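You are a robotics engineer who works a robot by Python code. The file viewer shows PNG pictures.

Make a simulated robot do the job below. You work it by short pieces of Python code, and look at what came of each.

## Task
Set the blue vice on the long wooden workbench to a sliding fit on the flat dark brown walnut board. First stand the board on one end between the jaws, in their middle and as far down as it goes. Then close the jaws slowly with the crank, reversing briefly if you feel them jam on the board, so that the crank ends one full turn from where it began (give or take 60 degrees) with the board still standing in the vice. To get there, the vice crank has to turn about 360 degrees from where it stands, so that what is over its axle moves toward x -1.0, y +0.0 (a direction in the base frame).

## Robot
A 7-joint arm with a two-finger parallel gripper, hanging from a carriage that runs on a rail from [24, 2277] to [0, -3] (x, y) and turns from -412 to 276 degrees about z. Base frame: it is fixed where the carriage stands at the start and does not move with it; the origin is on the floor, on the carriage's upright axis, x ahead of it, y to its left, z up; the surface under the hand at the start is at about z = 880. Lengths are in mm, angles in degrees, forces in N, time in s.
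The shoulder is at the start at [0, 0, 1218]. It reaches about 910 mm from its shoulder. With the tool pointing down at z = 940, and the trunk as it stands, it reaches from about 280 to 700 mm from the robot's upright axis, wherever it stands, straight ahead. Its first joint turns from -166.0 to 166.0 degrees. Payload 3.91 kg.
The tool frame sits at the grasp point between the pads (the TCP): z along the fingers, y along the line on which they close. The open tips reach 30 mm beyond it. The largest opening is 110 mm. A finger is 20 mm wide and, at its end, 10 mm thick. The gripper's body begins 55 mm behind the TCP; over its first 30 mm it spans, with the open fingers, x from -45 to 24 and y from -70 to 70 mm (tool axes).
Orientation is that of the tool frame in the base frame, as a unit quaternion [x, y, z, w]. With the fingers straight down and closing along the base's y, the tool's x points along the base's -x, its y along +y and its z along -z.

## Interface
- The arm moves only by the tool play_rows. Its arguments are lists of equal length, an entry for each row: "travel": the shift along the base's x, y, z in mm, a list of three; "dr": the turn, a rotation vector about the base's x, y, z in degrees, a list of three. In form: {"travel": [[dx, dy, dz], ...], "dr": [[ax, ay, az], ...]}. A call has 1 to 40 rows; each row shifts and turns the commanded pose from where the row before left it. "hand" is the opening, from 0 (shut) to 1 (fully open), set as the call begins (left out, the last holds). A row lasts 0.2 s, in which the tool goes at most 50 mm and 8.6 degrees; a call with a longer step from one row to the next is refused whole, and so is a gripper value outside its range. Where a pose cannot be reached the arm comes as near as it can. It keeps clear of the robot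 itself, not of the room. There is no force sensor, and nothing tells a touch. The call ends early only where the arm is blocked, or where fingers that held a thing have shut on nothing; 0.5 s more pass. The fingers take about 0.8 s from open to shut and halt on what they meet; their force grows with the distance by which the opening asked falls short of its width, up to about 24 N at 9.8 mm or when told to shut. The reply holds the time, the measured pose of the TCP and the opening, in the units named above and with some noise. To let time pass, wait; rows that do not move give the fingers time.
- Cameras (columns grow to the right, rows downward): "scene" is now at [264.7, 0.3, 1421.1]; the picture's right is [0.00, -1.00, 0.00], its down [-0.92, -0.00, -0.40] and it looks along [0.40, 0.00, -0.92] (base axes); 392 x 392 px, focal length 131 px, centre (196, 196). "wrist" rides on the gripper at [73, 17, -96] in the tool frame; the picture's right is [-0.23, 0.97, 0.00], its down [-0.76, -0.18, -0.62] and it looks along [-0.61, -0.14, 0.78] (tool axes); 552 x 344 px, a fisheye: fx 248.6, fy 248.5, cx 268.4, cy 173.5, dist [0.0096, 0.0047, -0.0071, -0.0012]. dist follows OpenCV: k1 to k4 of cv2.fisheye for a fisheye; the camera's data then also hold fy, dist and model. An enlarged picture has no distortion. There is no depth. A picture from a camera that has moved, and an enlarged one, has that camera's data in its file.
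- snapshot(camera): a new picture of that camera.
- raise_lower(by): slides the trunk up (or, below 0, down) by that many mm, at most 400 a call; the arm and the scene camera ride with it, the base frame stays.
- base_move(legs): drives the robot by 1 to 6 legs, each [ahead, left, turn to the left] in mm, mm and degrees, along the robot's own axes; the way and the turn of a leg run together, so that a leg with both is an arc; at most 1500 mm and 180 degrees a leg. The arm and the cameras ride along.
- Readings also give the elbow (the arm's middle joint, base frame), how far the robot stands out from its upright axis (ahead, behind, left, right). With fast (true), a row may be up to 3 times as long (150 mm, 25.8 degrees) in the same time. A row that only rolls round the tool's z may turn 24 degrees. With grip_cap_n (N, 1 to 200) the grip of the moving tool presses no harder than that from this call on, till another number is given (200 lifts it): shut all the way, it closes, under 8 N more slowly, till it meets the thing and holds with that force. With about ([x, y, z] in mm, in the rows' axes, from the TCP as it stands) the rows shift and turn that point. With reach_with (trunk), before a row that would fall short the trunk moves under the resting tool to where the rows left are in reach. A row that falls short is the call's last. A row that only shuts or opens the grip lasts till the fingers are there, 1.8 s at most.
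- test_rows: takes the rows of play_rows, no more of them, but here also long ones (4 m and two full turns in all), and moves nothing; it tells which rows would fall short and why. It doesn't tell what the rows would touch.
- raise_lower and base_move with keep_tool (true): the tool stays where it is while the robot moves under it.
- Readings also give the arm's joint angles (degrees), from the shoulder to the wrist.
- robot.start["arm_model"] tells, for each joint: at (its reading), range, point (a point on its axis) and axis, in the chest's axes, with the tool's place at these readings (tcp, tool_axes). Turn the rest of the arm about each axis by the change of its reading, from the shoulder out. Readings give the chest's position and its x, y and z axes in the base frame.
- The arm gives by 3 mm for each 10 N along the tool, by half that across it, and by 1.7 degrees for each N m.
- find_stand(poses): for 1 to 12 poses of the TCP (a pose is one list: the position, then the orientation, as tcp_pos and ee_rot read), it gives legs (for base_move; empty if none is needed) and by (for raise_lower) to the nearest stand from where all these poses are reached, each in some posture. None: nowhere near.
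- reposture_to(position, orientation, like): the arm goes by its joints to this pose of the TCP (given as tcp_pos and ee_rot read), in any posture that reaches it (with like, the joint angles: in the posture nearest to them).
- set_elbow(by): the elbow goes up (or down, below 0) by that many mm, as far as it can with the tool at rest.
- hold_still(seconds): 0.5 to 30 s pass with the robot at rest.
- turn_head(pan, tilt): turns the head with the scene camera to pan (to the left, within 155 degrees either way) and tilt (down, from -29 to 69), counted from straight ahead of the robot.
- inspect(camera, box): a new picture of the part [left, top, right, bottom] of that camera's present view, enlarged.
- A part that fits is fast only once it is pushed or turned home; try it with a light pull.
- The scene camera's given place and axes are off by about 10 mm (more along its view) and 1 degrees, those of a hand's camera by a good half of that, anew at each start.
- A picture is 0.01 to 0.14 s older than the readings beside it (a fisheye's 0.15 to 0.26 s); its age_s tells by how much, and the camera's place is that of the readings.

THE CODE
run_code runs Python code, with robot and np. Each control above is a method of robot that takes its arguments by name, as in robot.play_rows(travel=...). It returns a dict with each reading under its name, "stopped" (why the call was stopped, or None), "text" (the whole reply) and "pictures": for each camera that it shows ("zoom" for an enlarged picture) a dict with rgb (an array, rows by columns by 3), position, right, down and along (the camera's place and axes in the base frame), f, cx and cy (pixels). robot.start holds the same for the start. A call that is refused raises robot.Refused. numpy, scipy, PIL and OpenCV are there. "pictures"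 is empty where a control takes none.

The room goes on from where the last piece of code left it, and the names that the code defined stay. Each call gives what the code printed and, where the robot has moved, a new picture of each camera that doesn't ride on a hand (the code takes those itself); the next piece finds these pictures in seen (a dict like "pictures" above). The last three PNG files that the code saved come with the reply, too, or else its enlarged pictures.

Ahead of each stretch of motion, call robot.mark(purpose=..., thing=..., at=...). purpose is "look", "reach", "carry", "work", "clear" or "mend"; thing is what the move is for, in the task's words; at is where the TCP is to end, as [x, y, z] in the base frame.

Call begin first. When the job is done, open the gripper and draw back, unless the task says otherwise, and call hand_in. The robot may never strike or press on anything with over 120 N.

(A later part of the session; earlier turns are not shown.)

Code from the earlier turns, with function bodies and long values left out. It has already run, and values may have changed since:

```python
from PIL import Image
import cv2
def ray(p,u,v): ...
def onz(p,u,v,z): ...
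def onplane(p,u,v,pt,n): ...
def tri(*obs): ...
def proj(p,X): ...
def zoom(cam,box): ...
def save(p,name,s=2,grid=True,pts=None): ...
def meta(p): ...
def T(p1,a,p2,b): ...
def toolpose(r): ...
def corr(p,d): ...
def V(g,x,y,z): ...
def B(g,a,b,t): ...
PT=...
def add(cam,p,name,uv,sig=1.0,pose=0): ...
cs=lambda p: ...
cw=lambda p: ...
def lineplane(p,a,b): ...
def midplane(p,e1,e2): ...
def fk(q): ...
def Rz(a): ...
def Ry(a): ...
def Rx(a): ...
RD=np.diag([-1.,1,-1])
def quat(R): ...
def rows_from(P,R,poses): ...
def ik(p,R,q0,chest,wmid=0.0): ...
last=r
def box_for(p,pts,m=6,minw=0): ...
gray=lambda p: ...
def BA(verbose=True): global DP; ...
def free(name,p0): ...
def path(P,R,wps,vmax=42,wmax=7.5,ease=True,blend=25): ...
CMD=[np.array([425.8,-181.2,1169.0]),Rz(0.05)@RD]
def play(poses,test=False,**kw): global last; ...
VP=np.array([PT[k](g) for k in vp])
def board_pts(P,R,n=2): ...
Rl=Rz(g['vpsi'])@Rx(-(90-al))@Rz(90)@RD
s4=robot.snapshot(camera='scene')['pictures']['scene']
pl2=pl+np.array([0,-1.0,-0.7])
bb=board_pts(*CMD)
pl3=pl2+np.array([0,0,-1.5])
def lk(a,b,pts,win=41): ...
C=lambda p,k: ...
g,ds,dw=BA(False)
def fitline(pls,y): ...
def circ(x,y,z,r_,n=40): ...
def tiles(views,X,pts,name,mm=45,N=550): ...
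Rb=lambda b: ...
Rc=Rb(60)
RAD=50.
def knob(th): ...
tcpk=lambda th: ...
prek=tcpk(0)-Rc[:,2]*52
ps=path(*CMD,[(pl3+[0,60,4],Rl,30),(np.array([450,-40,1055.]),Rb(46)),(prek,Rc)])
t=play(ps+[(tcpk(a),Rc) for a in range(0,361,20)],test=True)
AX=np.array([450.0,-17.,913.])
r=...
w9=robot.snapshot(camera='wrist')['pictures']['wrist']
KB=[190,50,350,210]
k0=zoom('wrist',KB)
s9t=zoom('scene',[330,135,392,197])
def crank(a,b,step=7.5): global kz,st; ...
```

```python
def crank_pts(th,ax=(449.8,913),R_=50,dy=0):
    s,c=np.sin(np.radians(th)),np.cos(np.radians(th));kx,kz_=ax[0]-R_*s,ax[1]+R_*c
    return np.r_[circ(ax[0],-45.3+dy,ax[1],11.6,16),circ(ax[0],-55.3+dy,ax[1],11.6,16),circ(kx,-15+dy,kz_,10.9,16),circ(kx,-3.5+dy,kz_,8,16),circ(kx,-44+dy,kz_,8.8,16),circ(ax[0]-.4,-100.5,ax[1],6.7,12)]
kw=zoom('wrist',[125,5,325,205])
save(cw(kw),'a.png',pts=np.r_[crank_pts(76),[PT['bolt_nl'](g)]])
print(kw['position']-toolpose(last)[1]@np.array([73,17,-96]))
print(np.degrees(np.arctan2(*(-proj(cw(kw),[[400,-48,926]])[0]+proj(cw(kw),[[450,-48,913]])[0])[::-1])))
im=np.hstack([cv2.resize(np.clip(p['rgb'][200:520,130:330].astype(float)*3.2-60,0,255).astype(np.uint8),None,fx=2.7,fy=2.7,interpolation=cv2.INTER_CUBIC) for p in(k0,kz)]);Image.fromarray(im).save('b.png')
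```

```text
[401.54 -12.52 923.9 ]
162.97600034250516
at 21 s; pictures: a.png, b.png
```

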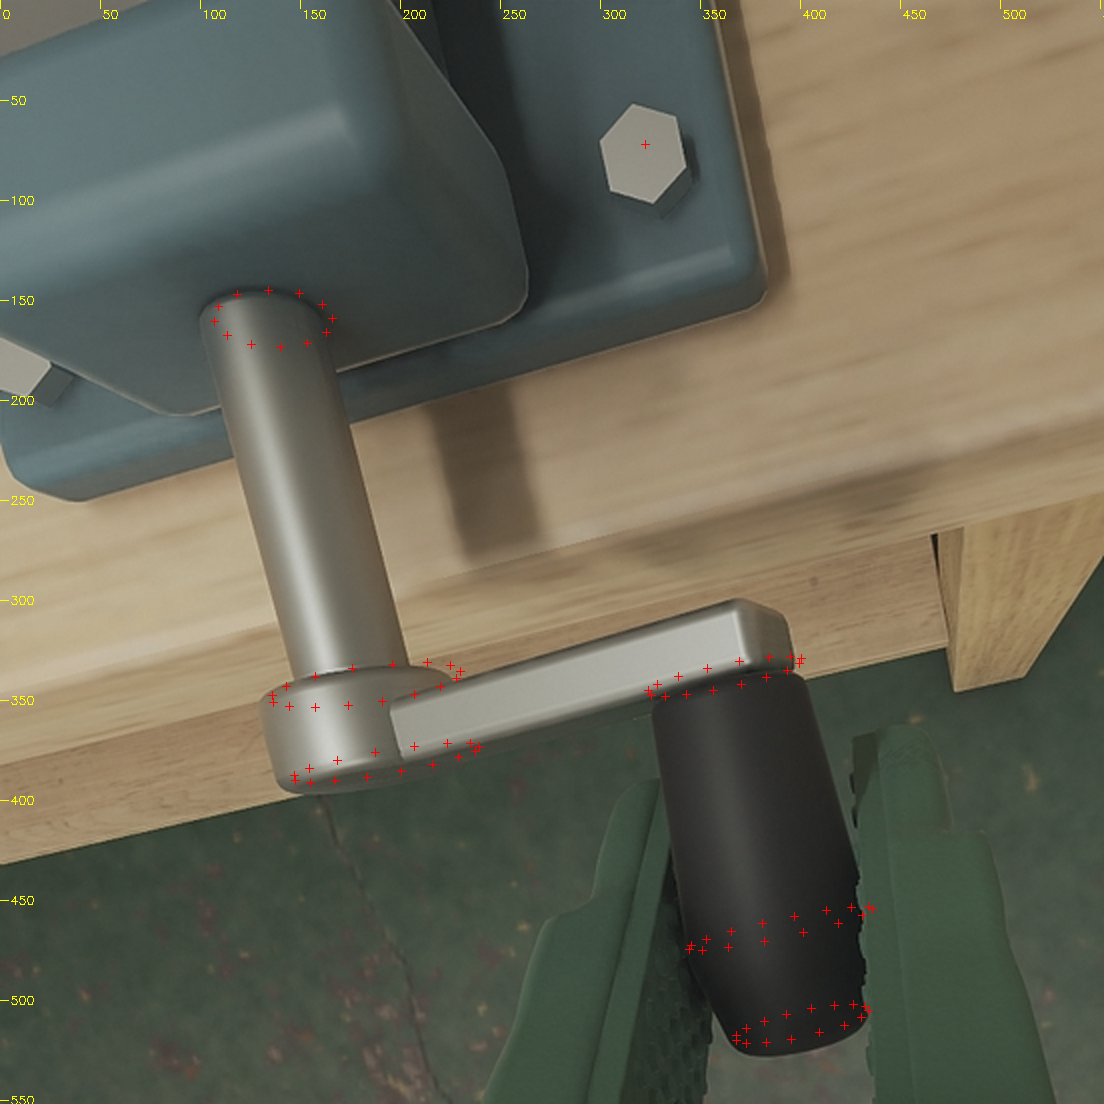

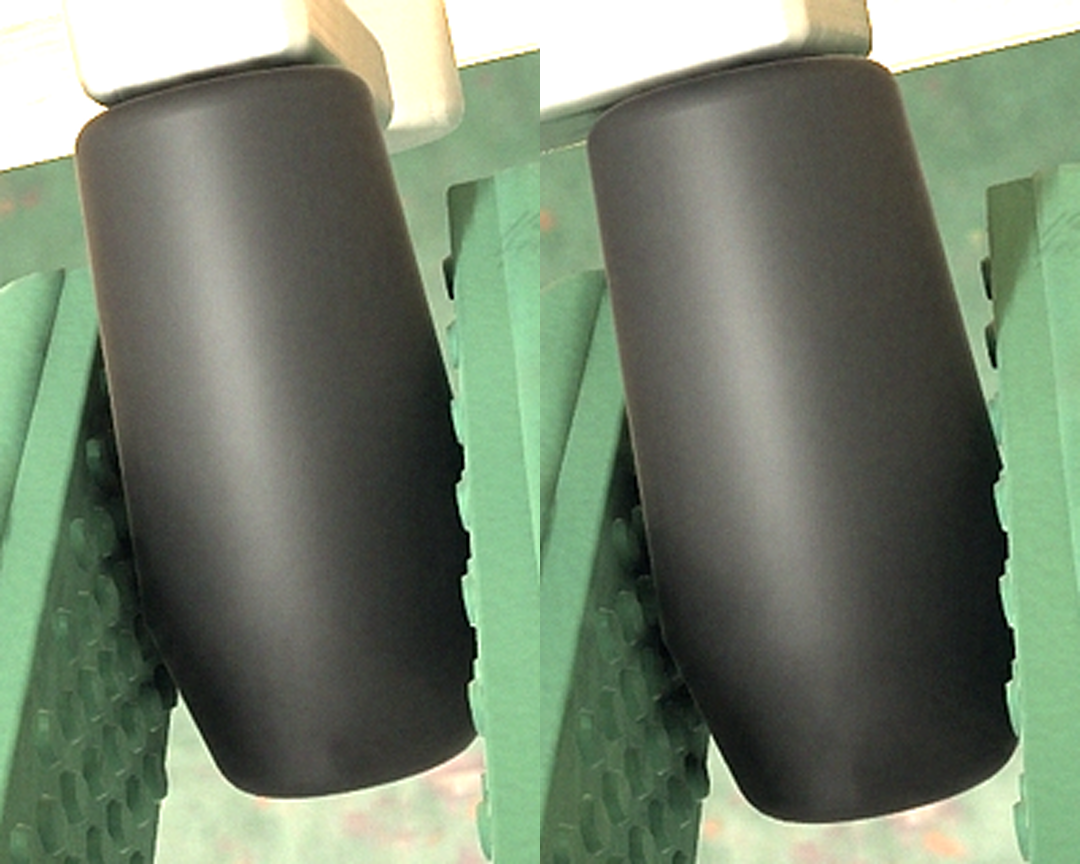

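```python
ETH=[76,145,215,330,360];EV=[12.1,25.2,23,0,0]
def hand_at(th):
    e=np.interp(th,ETH,EV)
    return tcpk(th)+np.array([0,np.interp(th,[76,145,215,330],[0,-4,-4,0]),-e])
def crank(a,b,step=7):
    global kz,st,kw
    n=int(np.ceil(abs(b-a)/step))
    r=play([(hand_at(t),Rc) for t in np.linspace(a,b,n+1)[1:]])
    w=robot.snapshot(camera='wrist')['pictures']['wrist'];kz=zoom('wrist',KB);st=zoom('scene',[270,125,392,230])
    print('cam-based err',w['position']-toolpose(r)[1]@np.array([73,17,-96])-hand_at(b))
    kw=zoom('wrist',box_for(cw(w),crank_pts(b)[:80],20))
    save(cw(kw),'a.png',pts=crank_pts(b));save(kz,'b.png');save(cs(st),'c.png',pts=bb[:4])
crank(76,140)
```

```text
time_s: 23.9
tcp_pos: [422.2, -13.5, 862.8]
ee_rot: [-0.679, 0.686, -0.185, -0.183]
grip_width: 21.8
joint angles: [60.5, 89.6, -118.0, 110.7, 61.4, -89.0, -32.4]
elbow: [206.8, -133.8, 1195.5]
joints allow a turn about the tool's z of: [230.0, -150.0]
trunk travel left (down, up): [-140.0, 440.0]
robot x, y, heading: [1.8, 157.4, 0.1]
stands out: [476.0, 95.0, 97.0, 372.0]
chest position: [2.6, 158.9, 1218.1]
chest axes: [[1.0, 0.001, 0.0012], [-0.001, 1.0, 0.0006], [-0.0012, -0.0006, 1.0]]
head pan, tilt: [0.2, 66.6]
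err [4.3  2.43 4.56] [-0.18 -0.3  -0.01]
cam-based err [4.27 3.33 3.87]
at 24 s; pictures: scene, a.png, b.png, c.png
```

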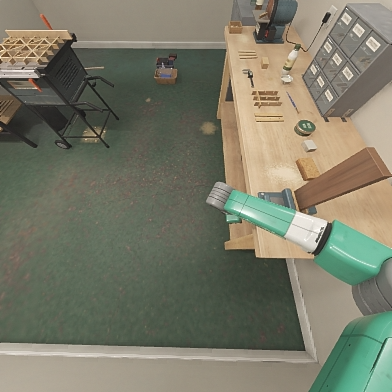

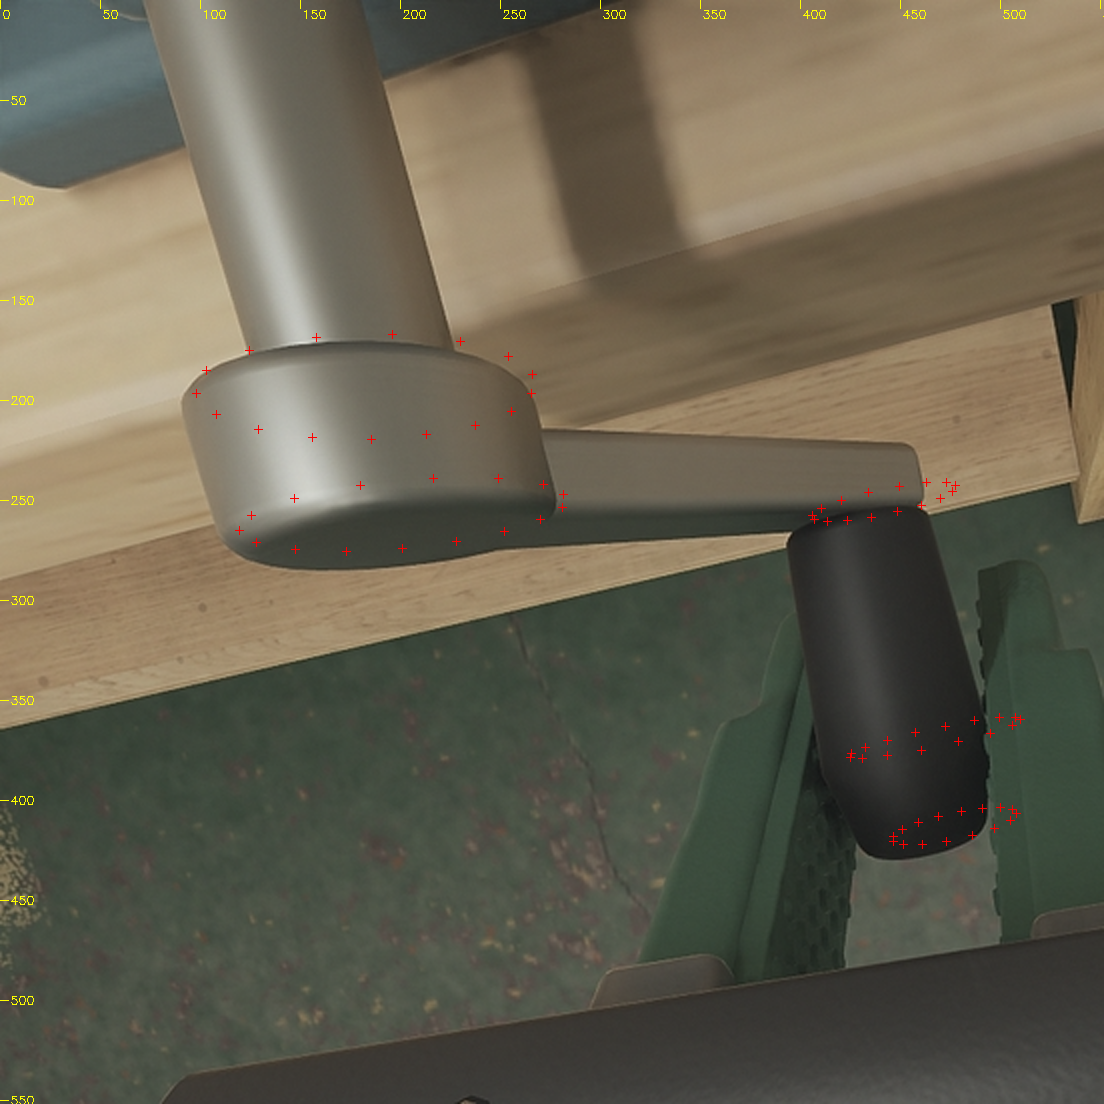

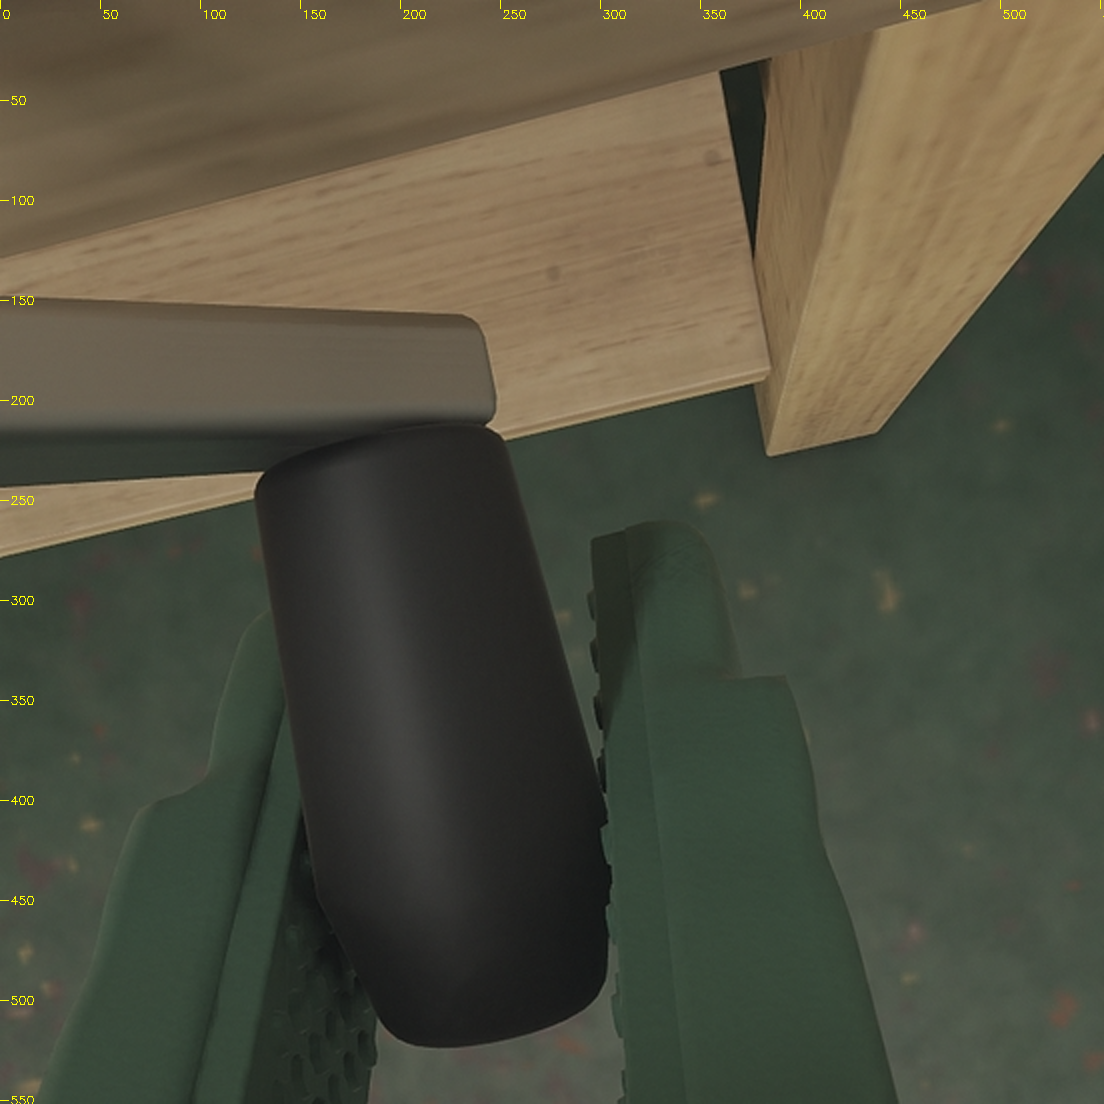

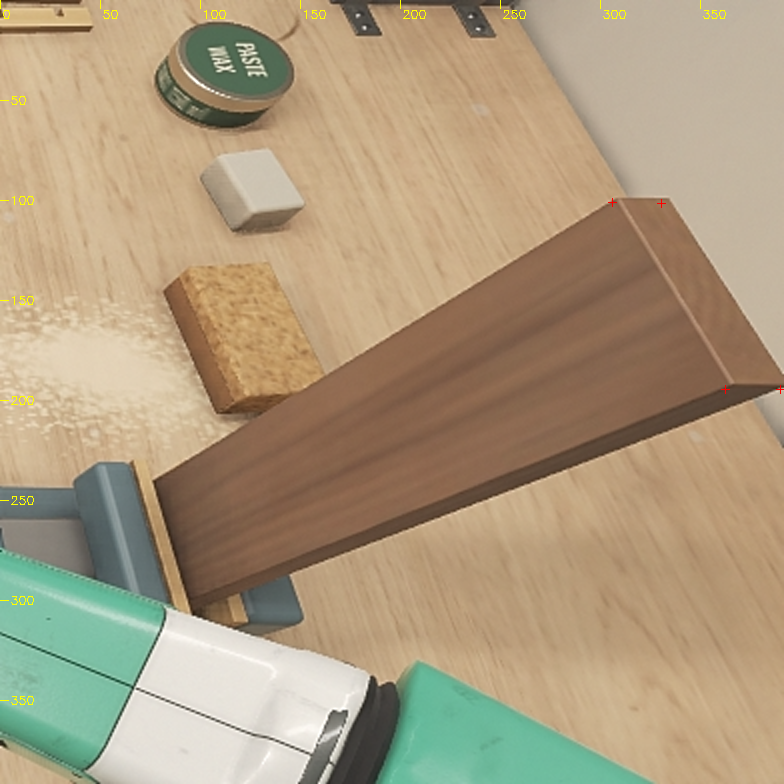

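```python
JB=box_for(cs(s4),VP[4:16],6)
sj=zoom('scene',JB);save(cs(sj),'d.png',pts=VP[4:12])
ETH=[140,158,215,256,326,360];EV=[24.2,19,16,6,-2.5,-1.5]
def hand_at(th):
    return tcpk(th)+np.array([0,np.interp(th,[140,160,215,330],[-4,-2,-2,0]),-np.interp(th,ETH,EV)])
crank(140,250)
sj2=zoom('scene',JB)
save(cs(sj2),'e.png',pts=VP[4:12])
Image.fromarray(np.hstack([np.array(Image.open(n)) for n in('d.png','e.png','c.png')])).save('c.png')
import os;os.remove('d.png');os.remove('e.png')
```

```text
time_s: 28.3
tcp_pos: [496.7, -14.1, 896.4]
ee_rot: [-0.681, 0.685, -0.183, -0.182]
grip_width: 21.7
joint angles: [53.4, 91.1, -112.7, 96.9, 67.2, -89.1, -41.5]
elbow: [242.7, -109.3, 1209.9]
joints allow a turn about the tool's z of: [230.0, -130.0]
trunk travel left (down, up): [-140.0, 440.0]
robot x, y, heading: [1.8, 157.4, 0.1]
stands out: [551.0, 99.0, 100.0, 344.0]
chest position: [1.2, 158.6, 1216.2]
chest axes: [[1.0, 0.0011, -0.0003], [-0.0011, 1.0, 0.0005], [0.0003, -0.0005, 1.0]]
head pan, tilt: [0.2, 66.6]
err [-0.32  0.2   0.17] [ 0.08 -0.16  0.2 ]
cam-based err [ 0.39 -0.1  -0.9 ]
at 28 s; pictures: scene, a.png, b.png
```

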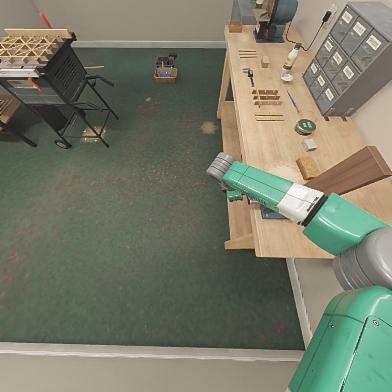

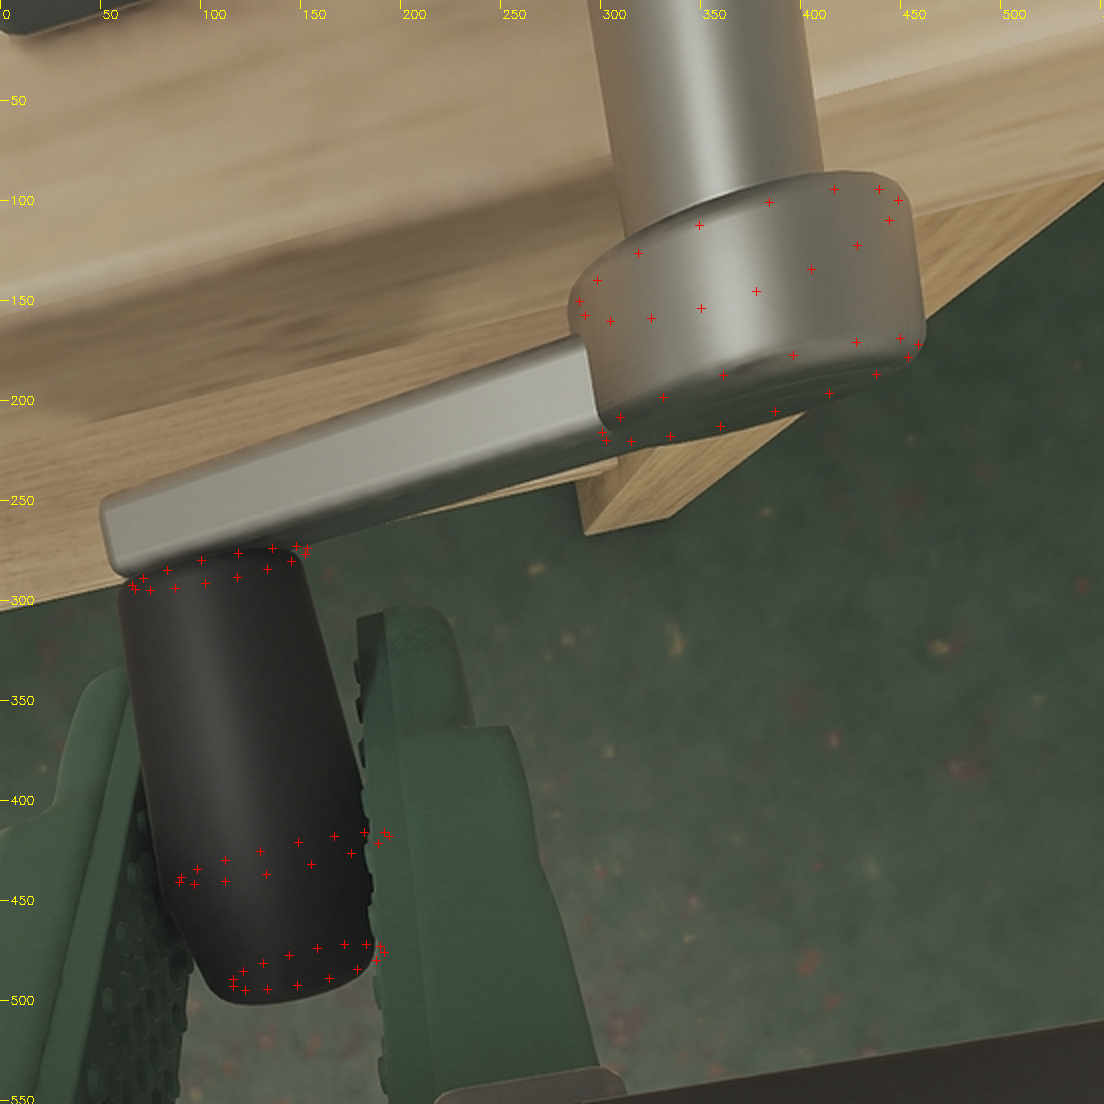

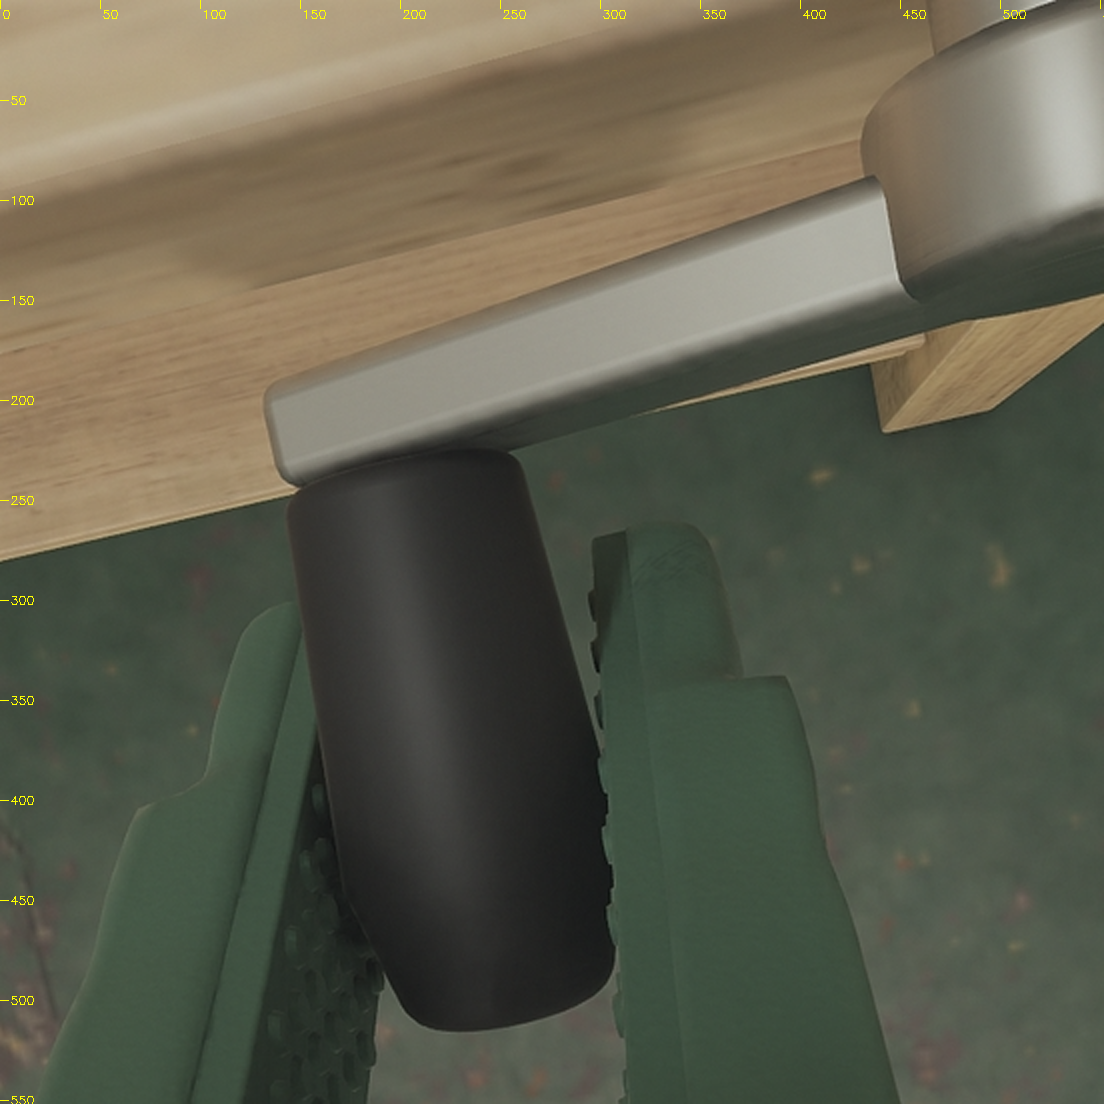

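View /workdir/runs/start0/c.png

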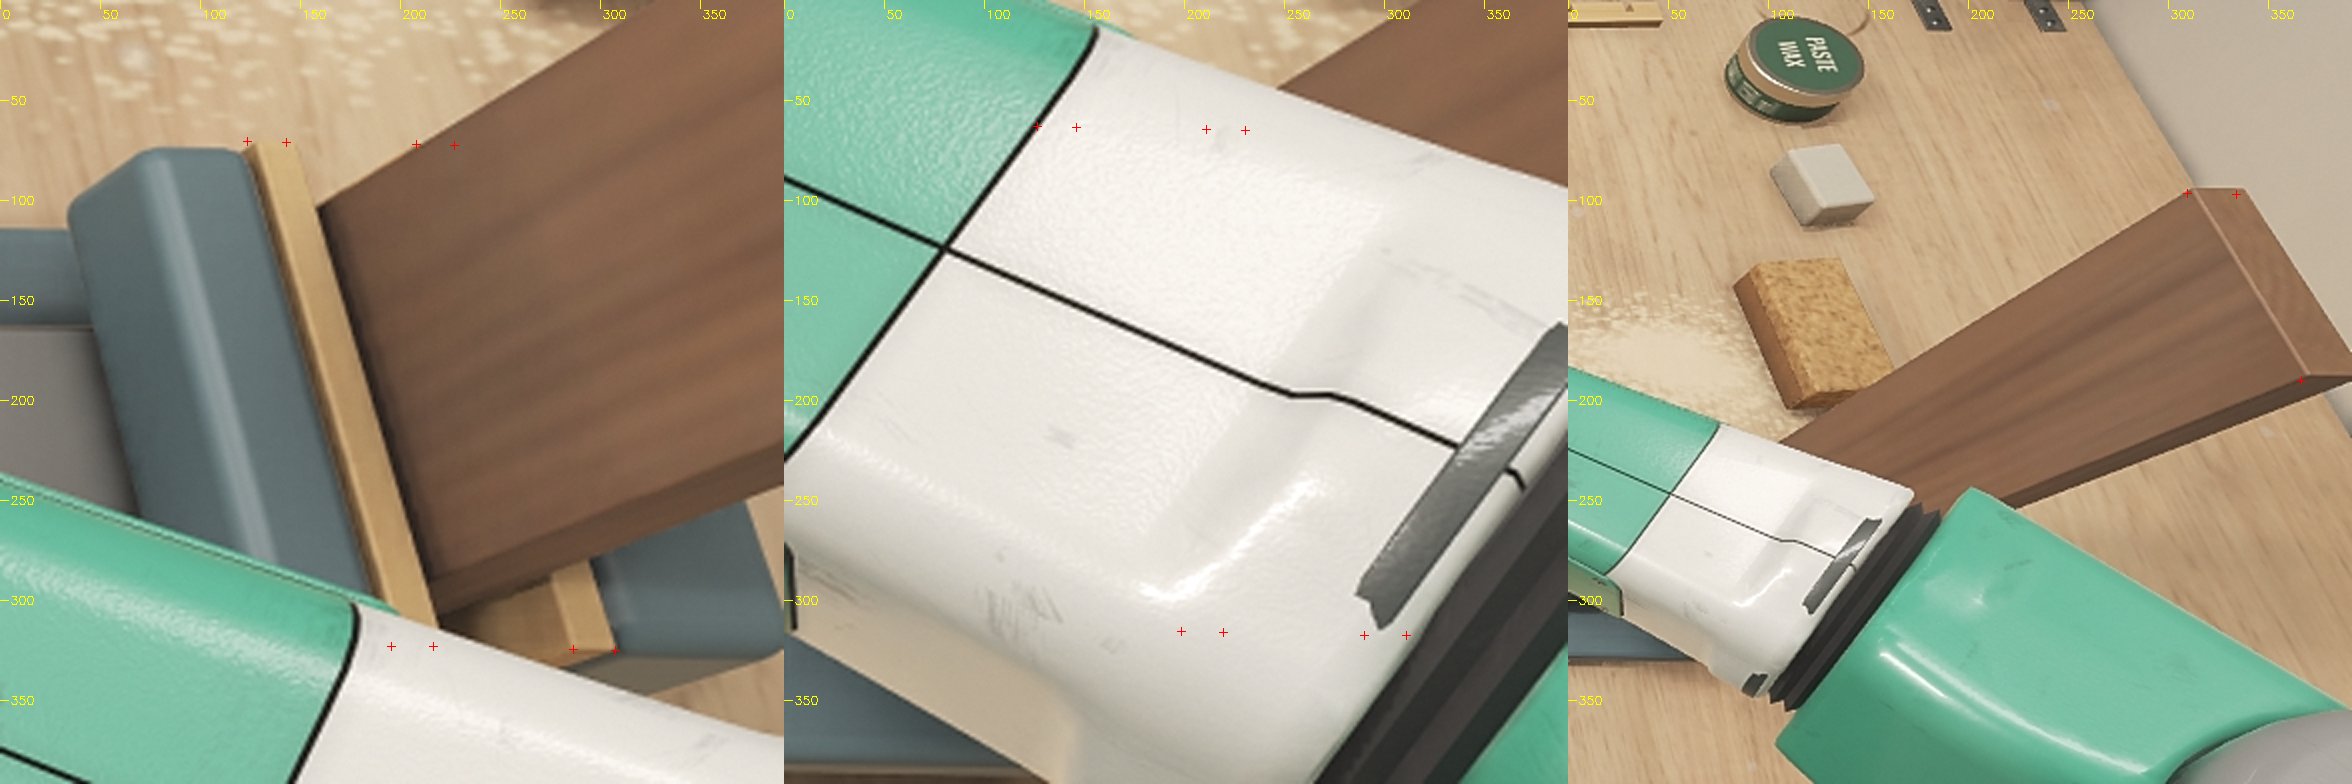

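```python
ETH=[250,326,365];EV=[7.46,-0.5,0]
crank(250,361,step=6)
```

```text
time_s: 32.4
tcp_pos: [453.9, -14.3, 977.6]
ee_rot: [-0.679, 0.687, -0.189, -0.179]
grip_width: 21.7
joint angles: [61.0, 98.3, -106.1, 111.0, 72.3, -94.8, -38.6]
elbow: [205.2, -133.4, 1259.9]
joints allow a turn about the tool's z of: [220.0, -130.0]
trunk travel left (down, up): [-140.0, 440.0]
robot x, y, heading: [1.8, 157.4, 0.1]
stands out: [508.0, 95.0, 96.0, 372.0]
chest position: [3.1, 158.6, 1218.0]
chest axes: [[1.0, 0.001, 0.0015], [-0.001, 1.0, -0.0004], [-0.0015, 0.0004, 1.0]]
head pan, tilt: [0.2, 66.6]
err [ 4.73 -1.81  6.76] [-0.16 -0.95  0.08]
cam-based err [ 4.32 -1.94  5.48]
at 32 s; pictures: scene, a.png, b.png, c.png
```

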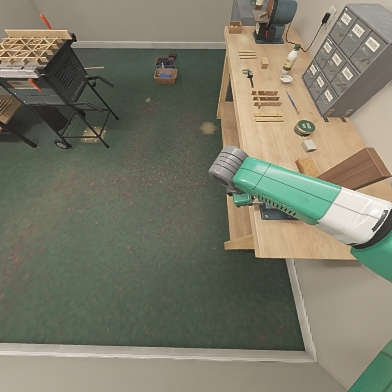

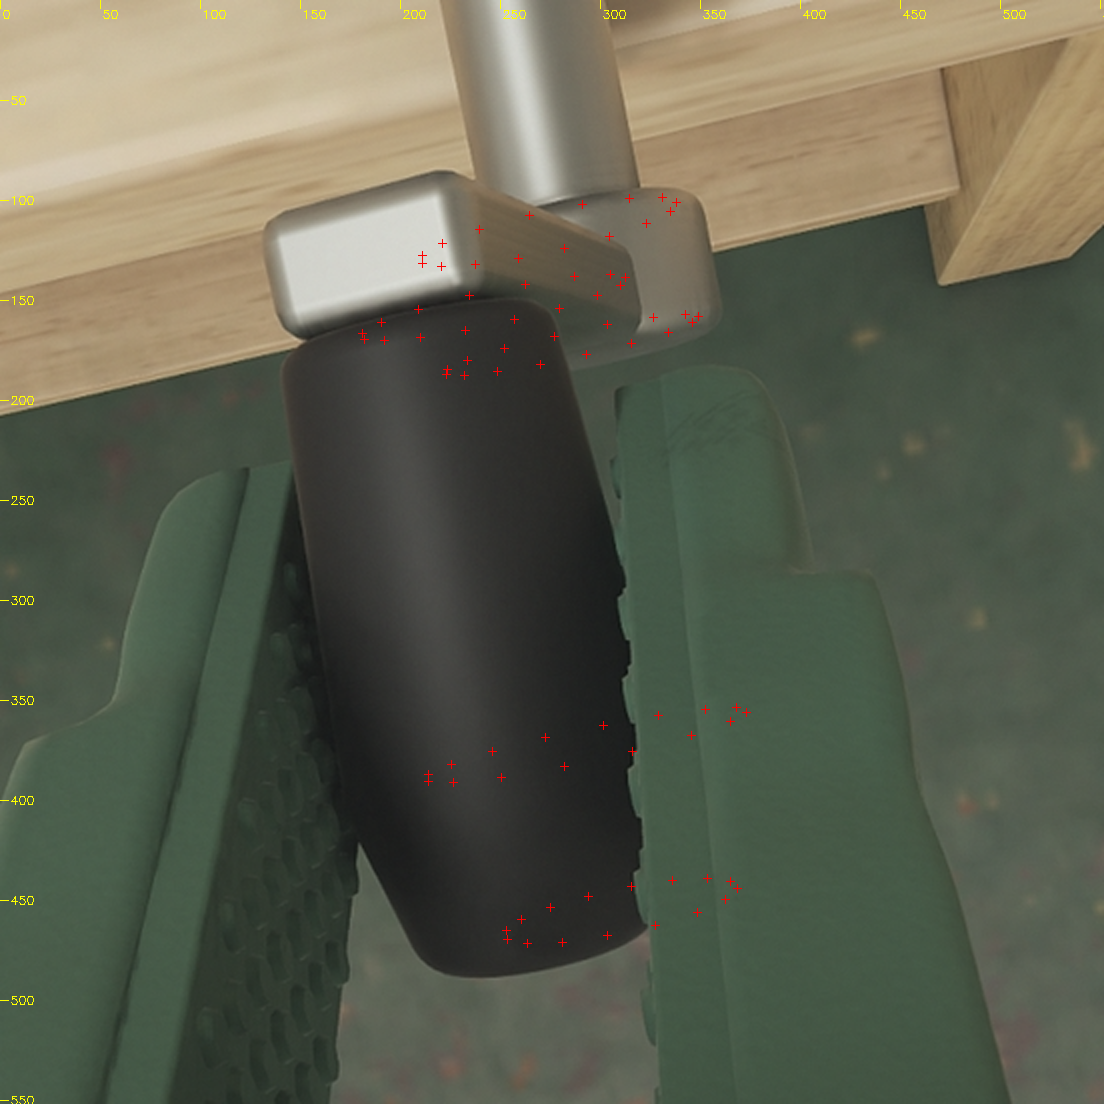

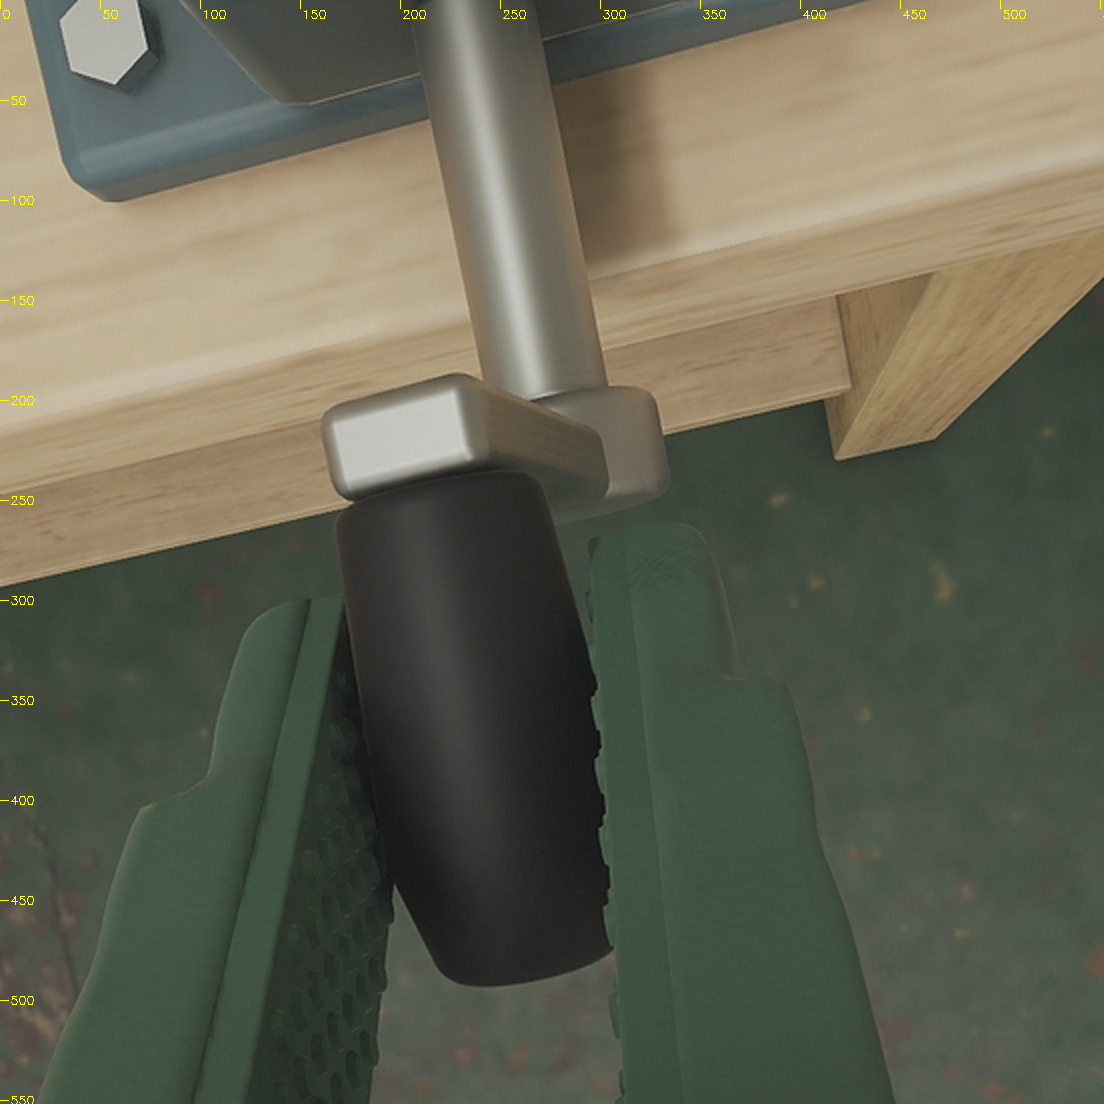

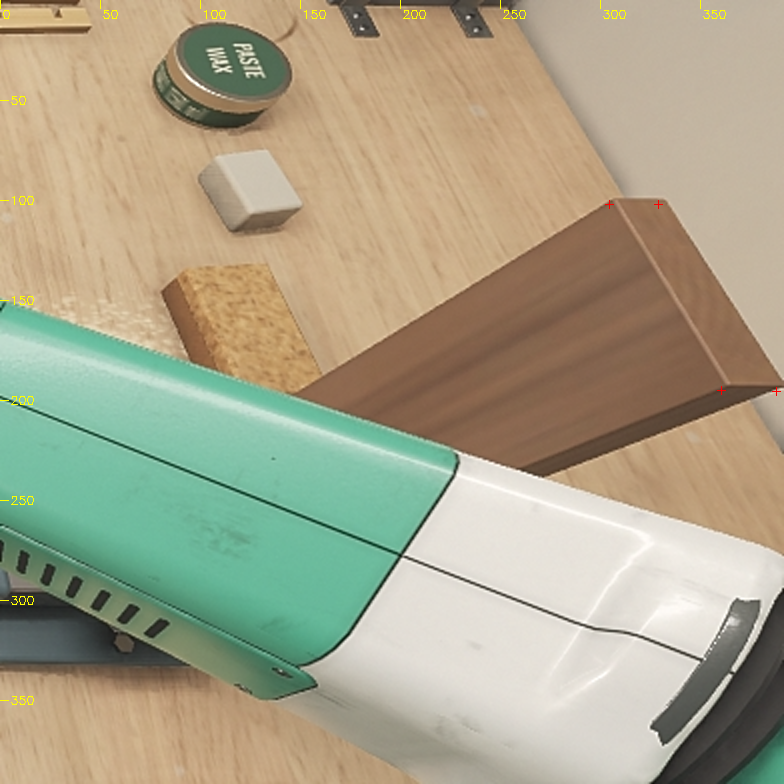

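```python
end=np.array([370.,60,1030])
ps=path(*CMD,[(CMD[0]-Rc[:,2]*55,Rc,30),(end,Rc)])
t=play(ps,test=True);print(t)
robot.mark(purpose='clear',thing='vice crank',at=[float(v) for v in end])
r=play([(CMD[0],Rc)],hand=0.8)
if t.startswith('every'): r=play(ps)
sE=zoom('scene',[232,110,392,250]);sj=zoom('scene',JB);wE=robot.snapshot(camera='wrist')['pictures']['wrist']
save(sE,'a.png');save(cs(sj),'b.png',pts=VP[4:12]);save(wE,'c.png')
```

```text
every row is in reach
time_s: 33.9
tcp_pos: [449.9, -14.0, 970.0]
ee_rot: [-0.681, 0.685, -0.183, -0.184]
grip_width: 87.6
joint angles: [60.9, 97.9, -106.7, 111.1, 72.3, -95.0, -38.5]
elbow: [206.0, -129.4, 1252.1]
joints allow a turn about the tool's z of: [220.0, -130.0]
trunk travel left (down, up): [-140.0, 440.0]
robot x, y, heading: [1.8, 157.4, 0.1]
stands out: [506.0, 96.0, 96.0, 372.0]
chest position: [1.3, 159.2, 1215.9]
chest axes: [[1.0, 0.001, 0.0], [-0.001, 1.0, 0.0], [0.0, 0.0, 1.0]]
head pan, tilt: [0.2, 66.6]
err [ 0.73 -1.51 -0.84] [-0.08 -0.01  0.16]
time_s: 35.5
tcp_pos: [369.8, 58.0, 1029.2]
ee_rot: [-0.681, 0.684, -0.186, -0.183]
grip_width: 87.6
joint angles: [60.9, 106.6, -100.7, 129.3, 84.4, -99.1, -22.9]
elbow: [199.1, -121.9, 1314.4]
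joints allow a turn about the tool's z of: [190.0, -150.0]
trunk travel left (down, up): [-140.0, 440.0]
robot x, y, heading: [1.8, 157.4, 0.1]
stands out: [427.0, 96.0, 96.0, 359.0]
chest position: [1.7, 158.7, 1218.0]
chest axes: [[1.0, 0.001, 0.0], [-0.001, 1.0, 0.0], [0.0, 0.0, 1.0]]
head pan, tilt: [0.2, 66.6]
err [-0.2 -2.  -0.8] [-0.26 -0.3   0.32]
at 36 s; pictures: scene, a.png, b.png, c.png
```

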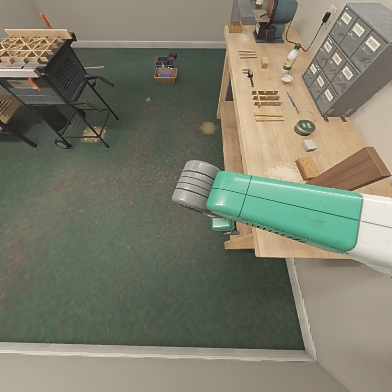

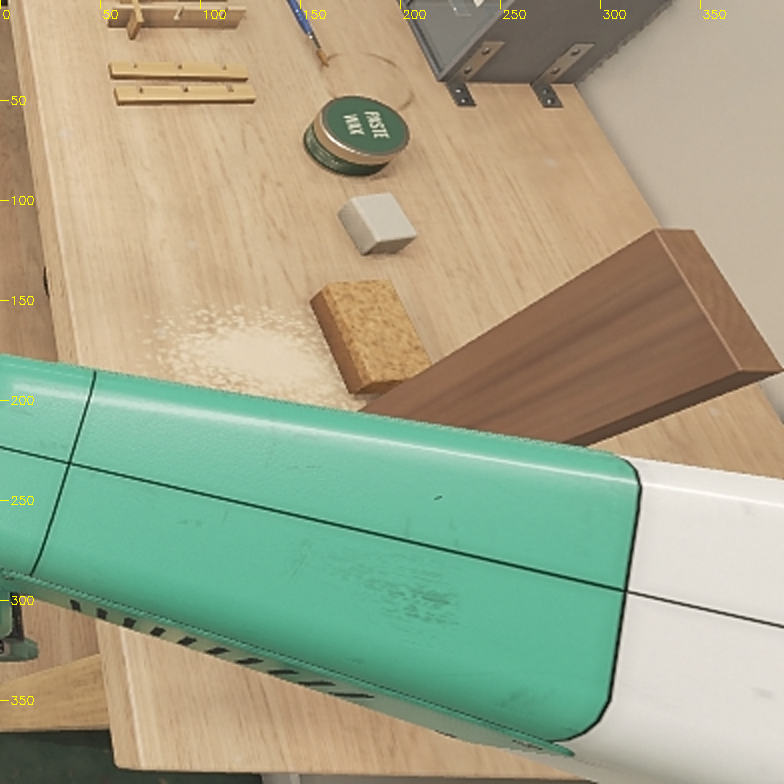

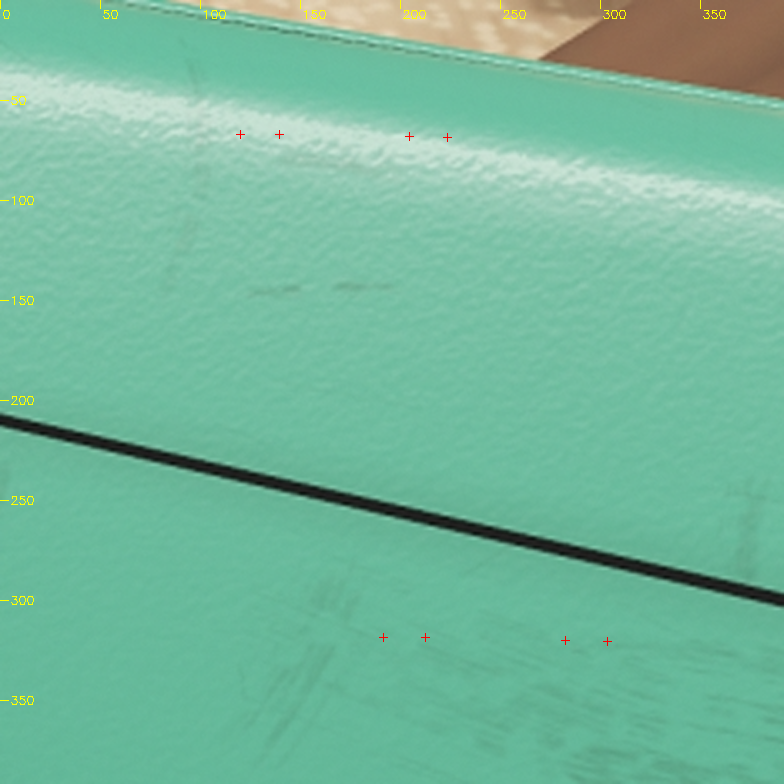

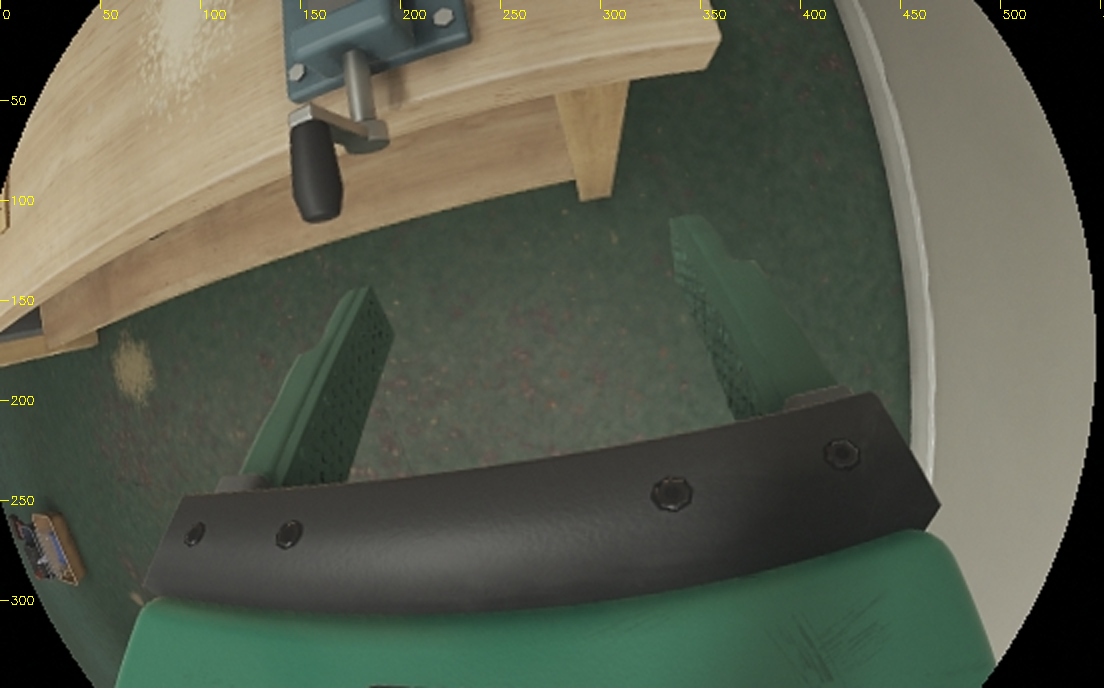

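```python
kE=zoom('wrist',box_for(cw(wE),crank_pts(355),12));save(cw(kE),'a.png',pts=crank_pts(355))
sT=zoom('scene',[330,135,392,197]);print('top shift px since standing',lk(s9t,sT,[(452,148),(553,149),(678,513)],25))
sF2=zoom('scene',[290,120,392,222]);save(cs(sF2),'b.png',pts=board_pts(pl2,Rl,5))
```

```text
top shift px since standing [[-0.97  0.21]
 [-1.41  0.28]
 [-1.58  0.21]]
at 36 s; pictures: a.png, b.png
```

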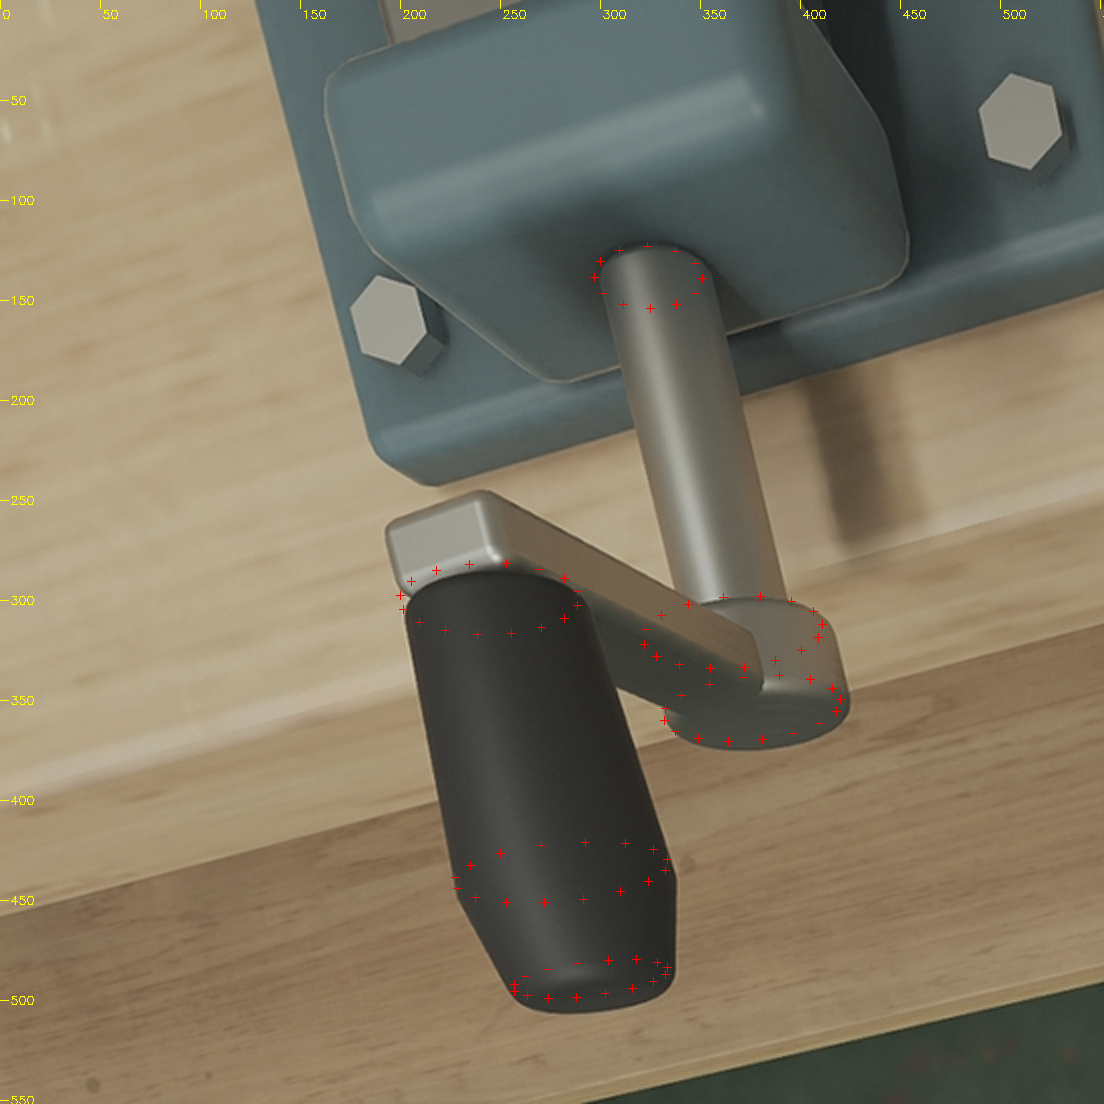

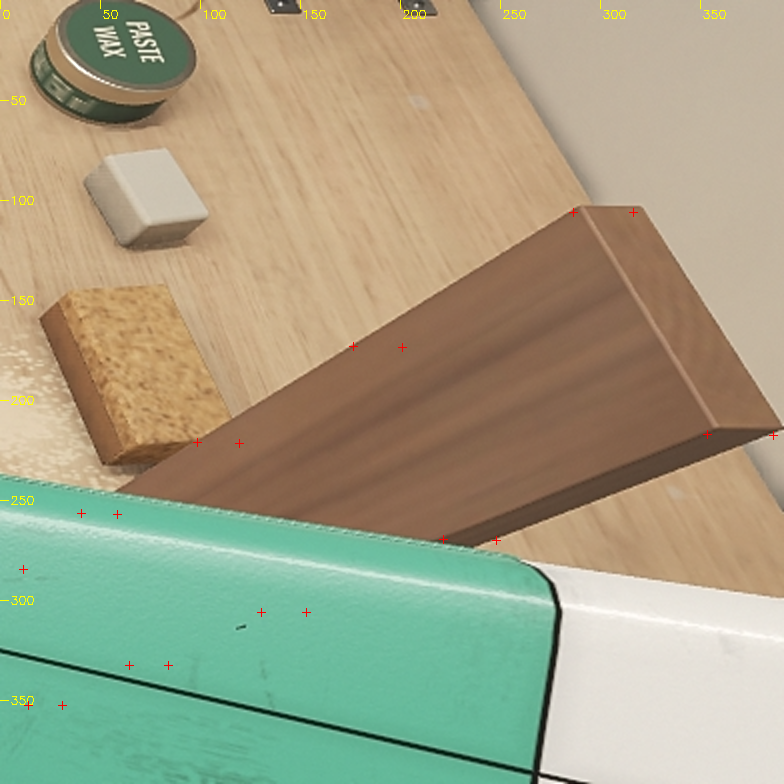

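Request:
hand_in()

```text
Handed in.
```

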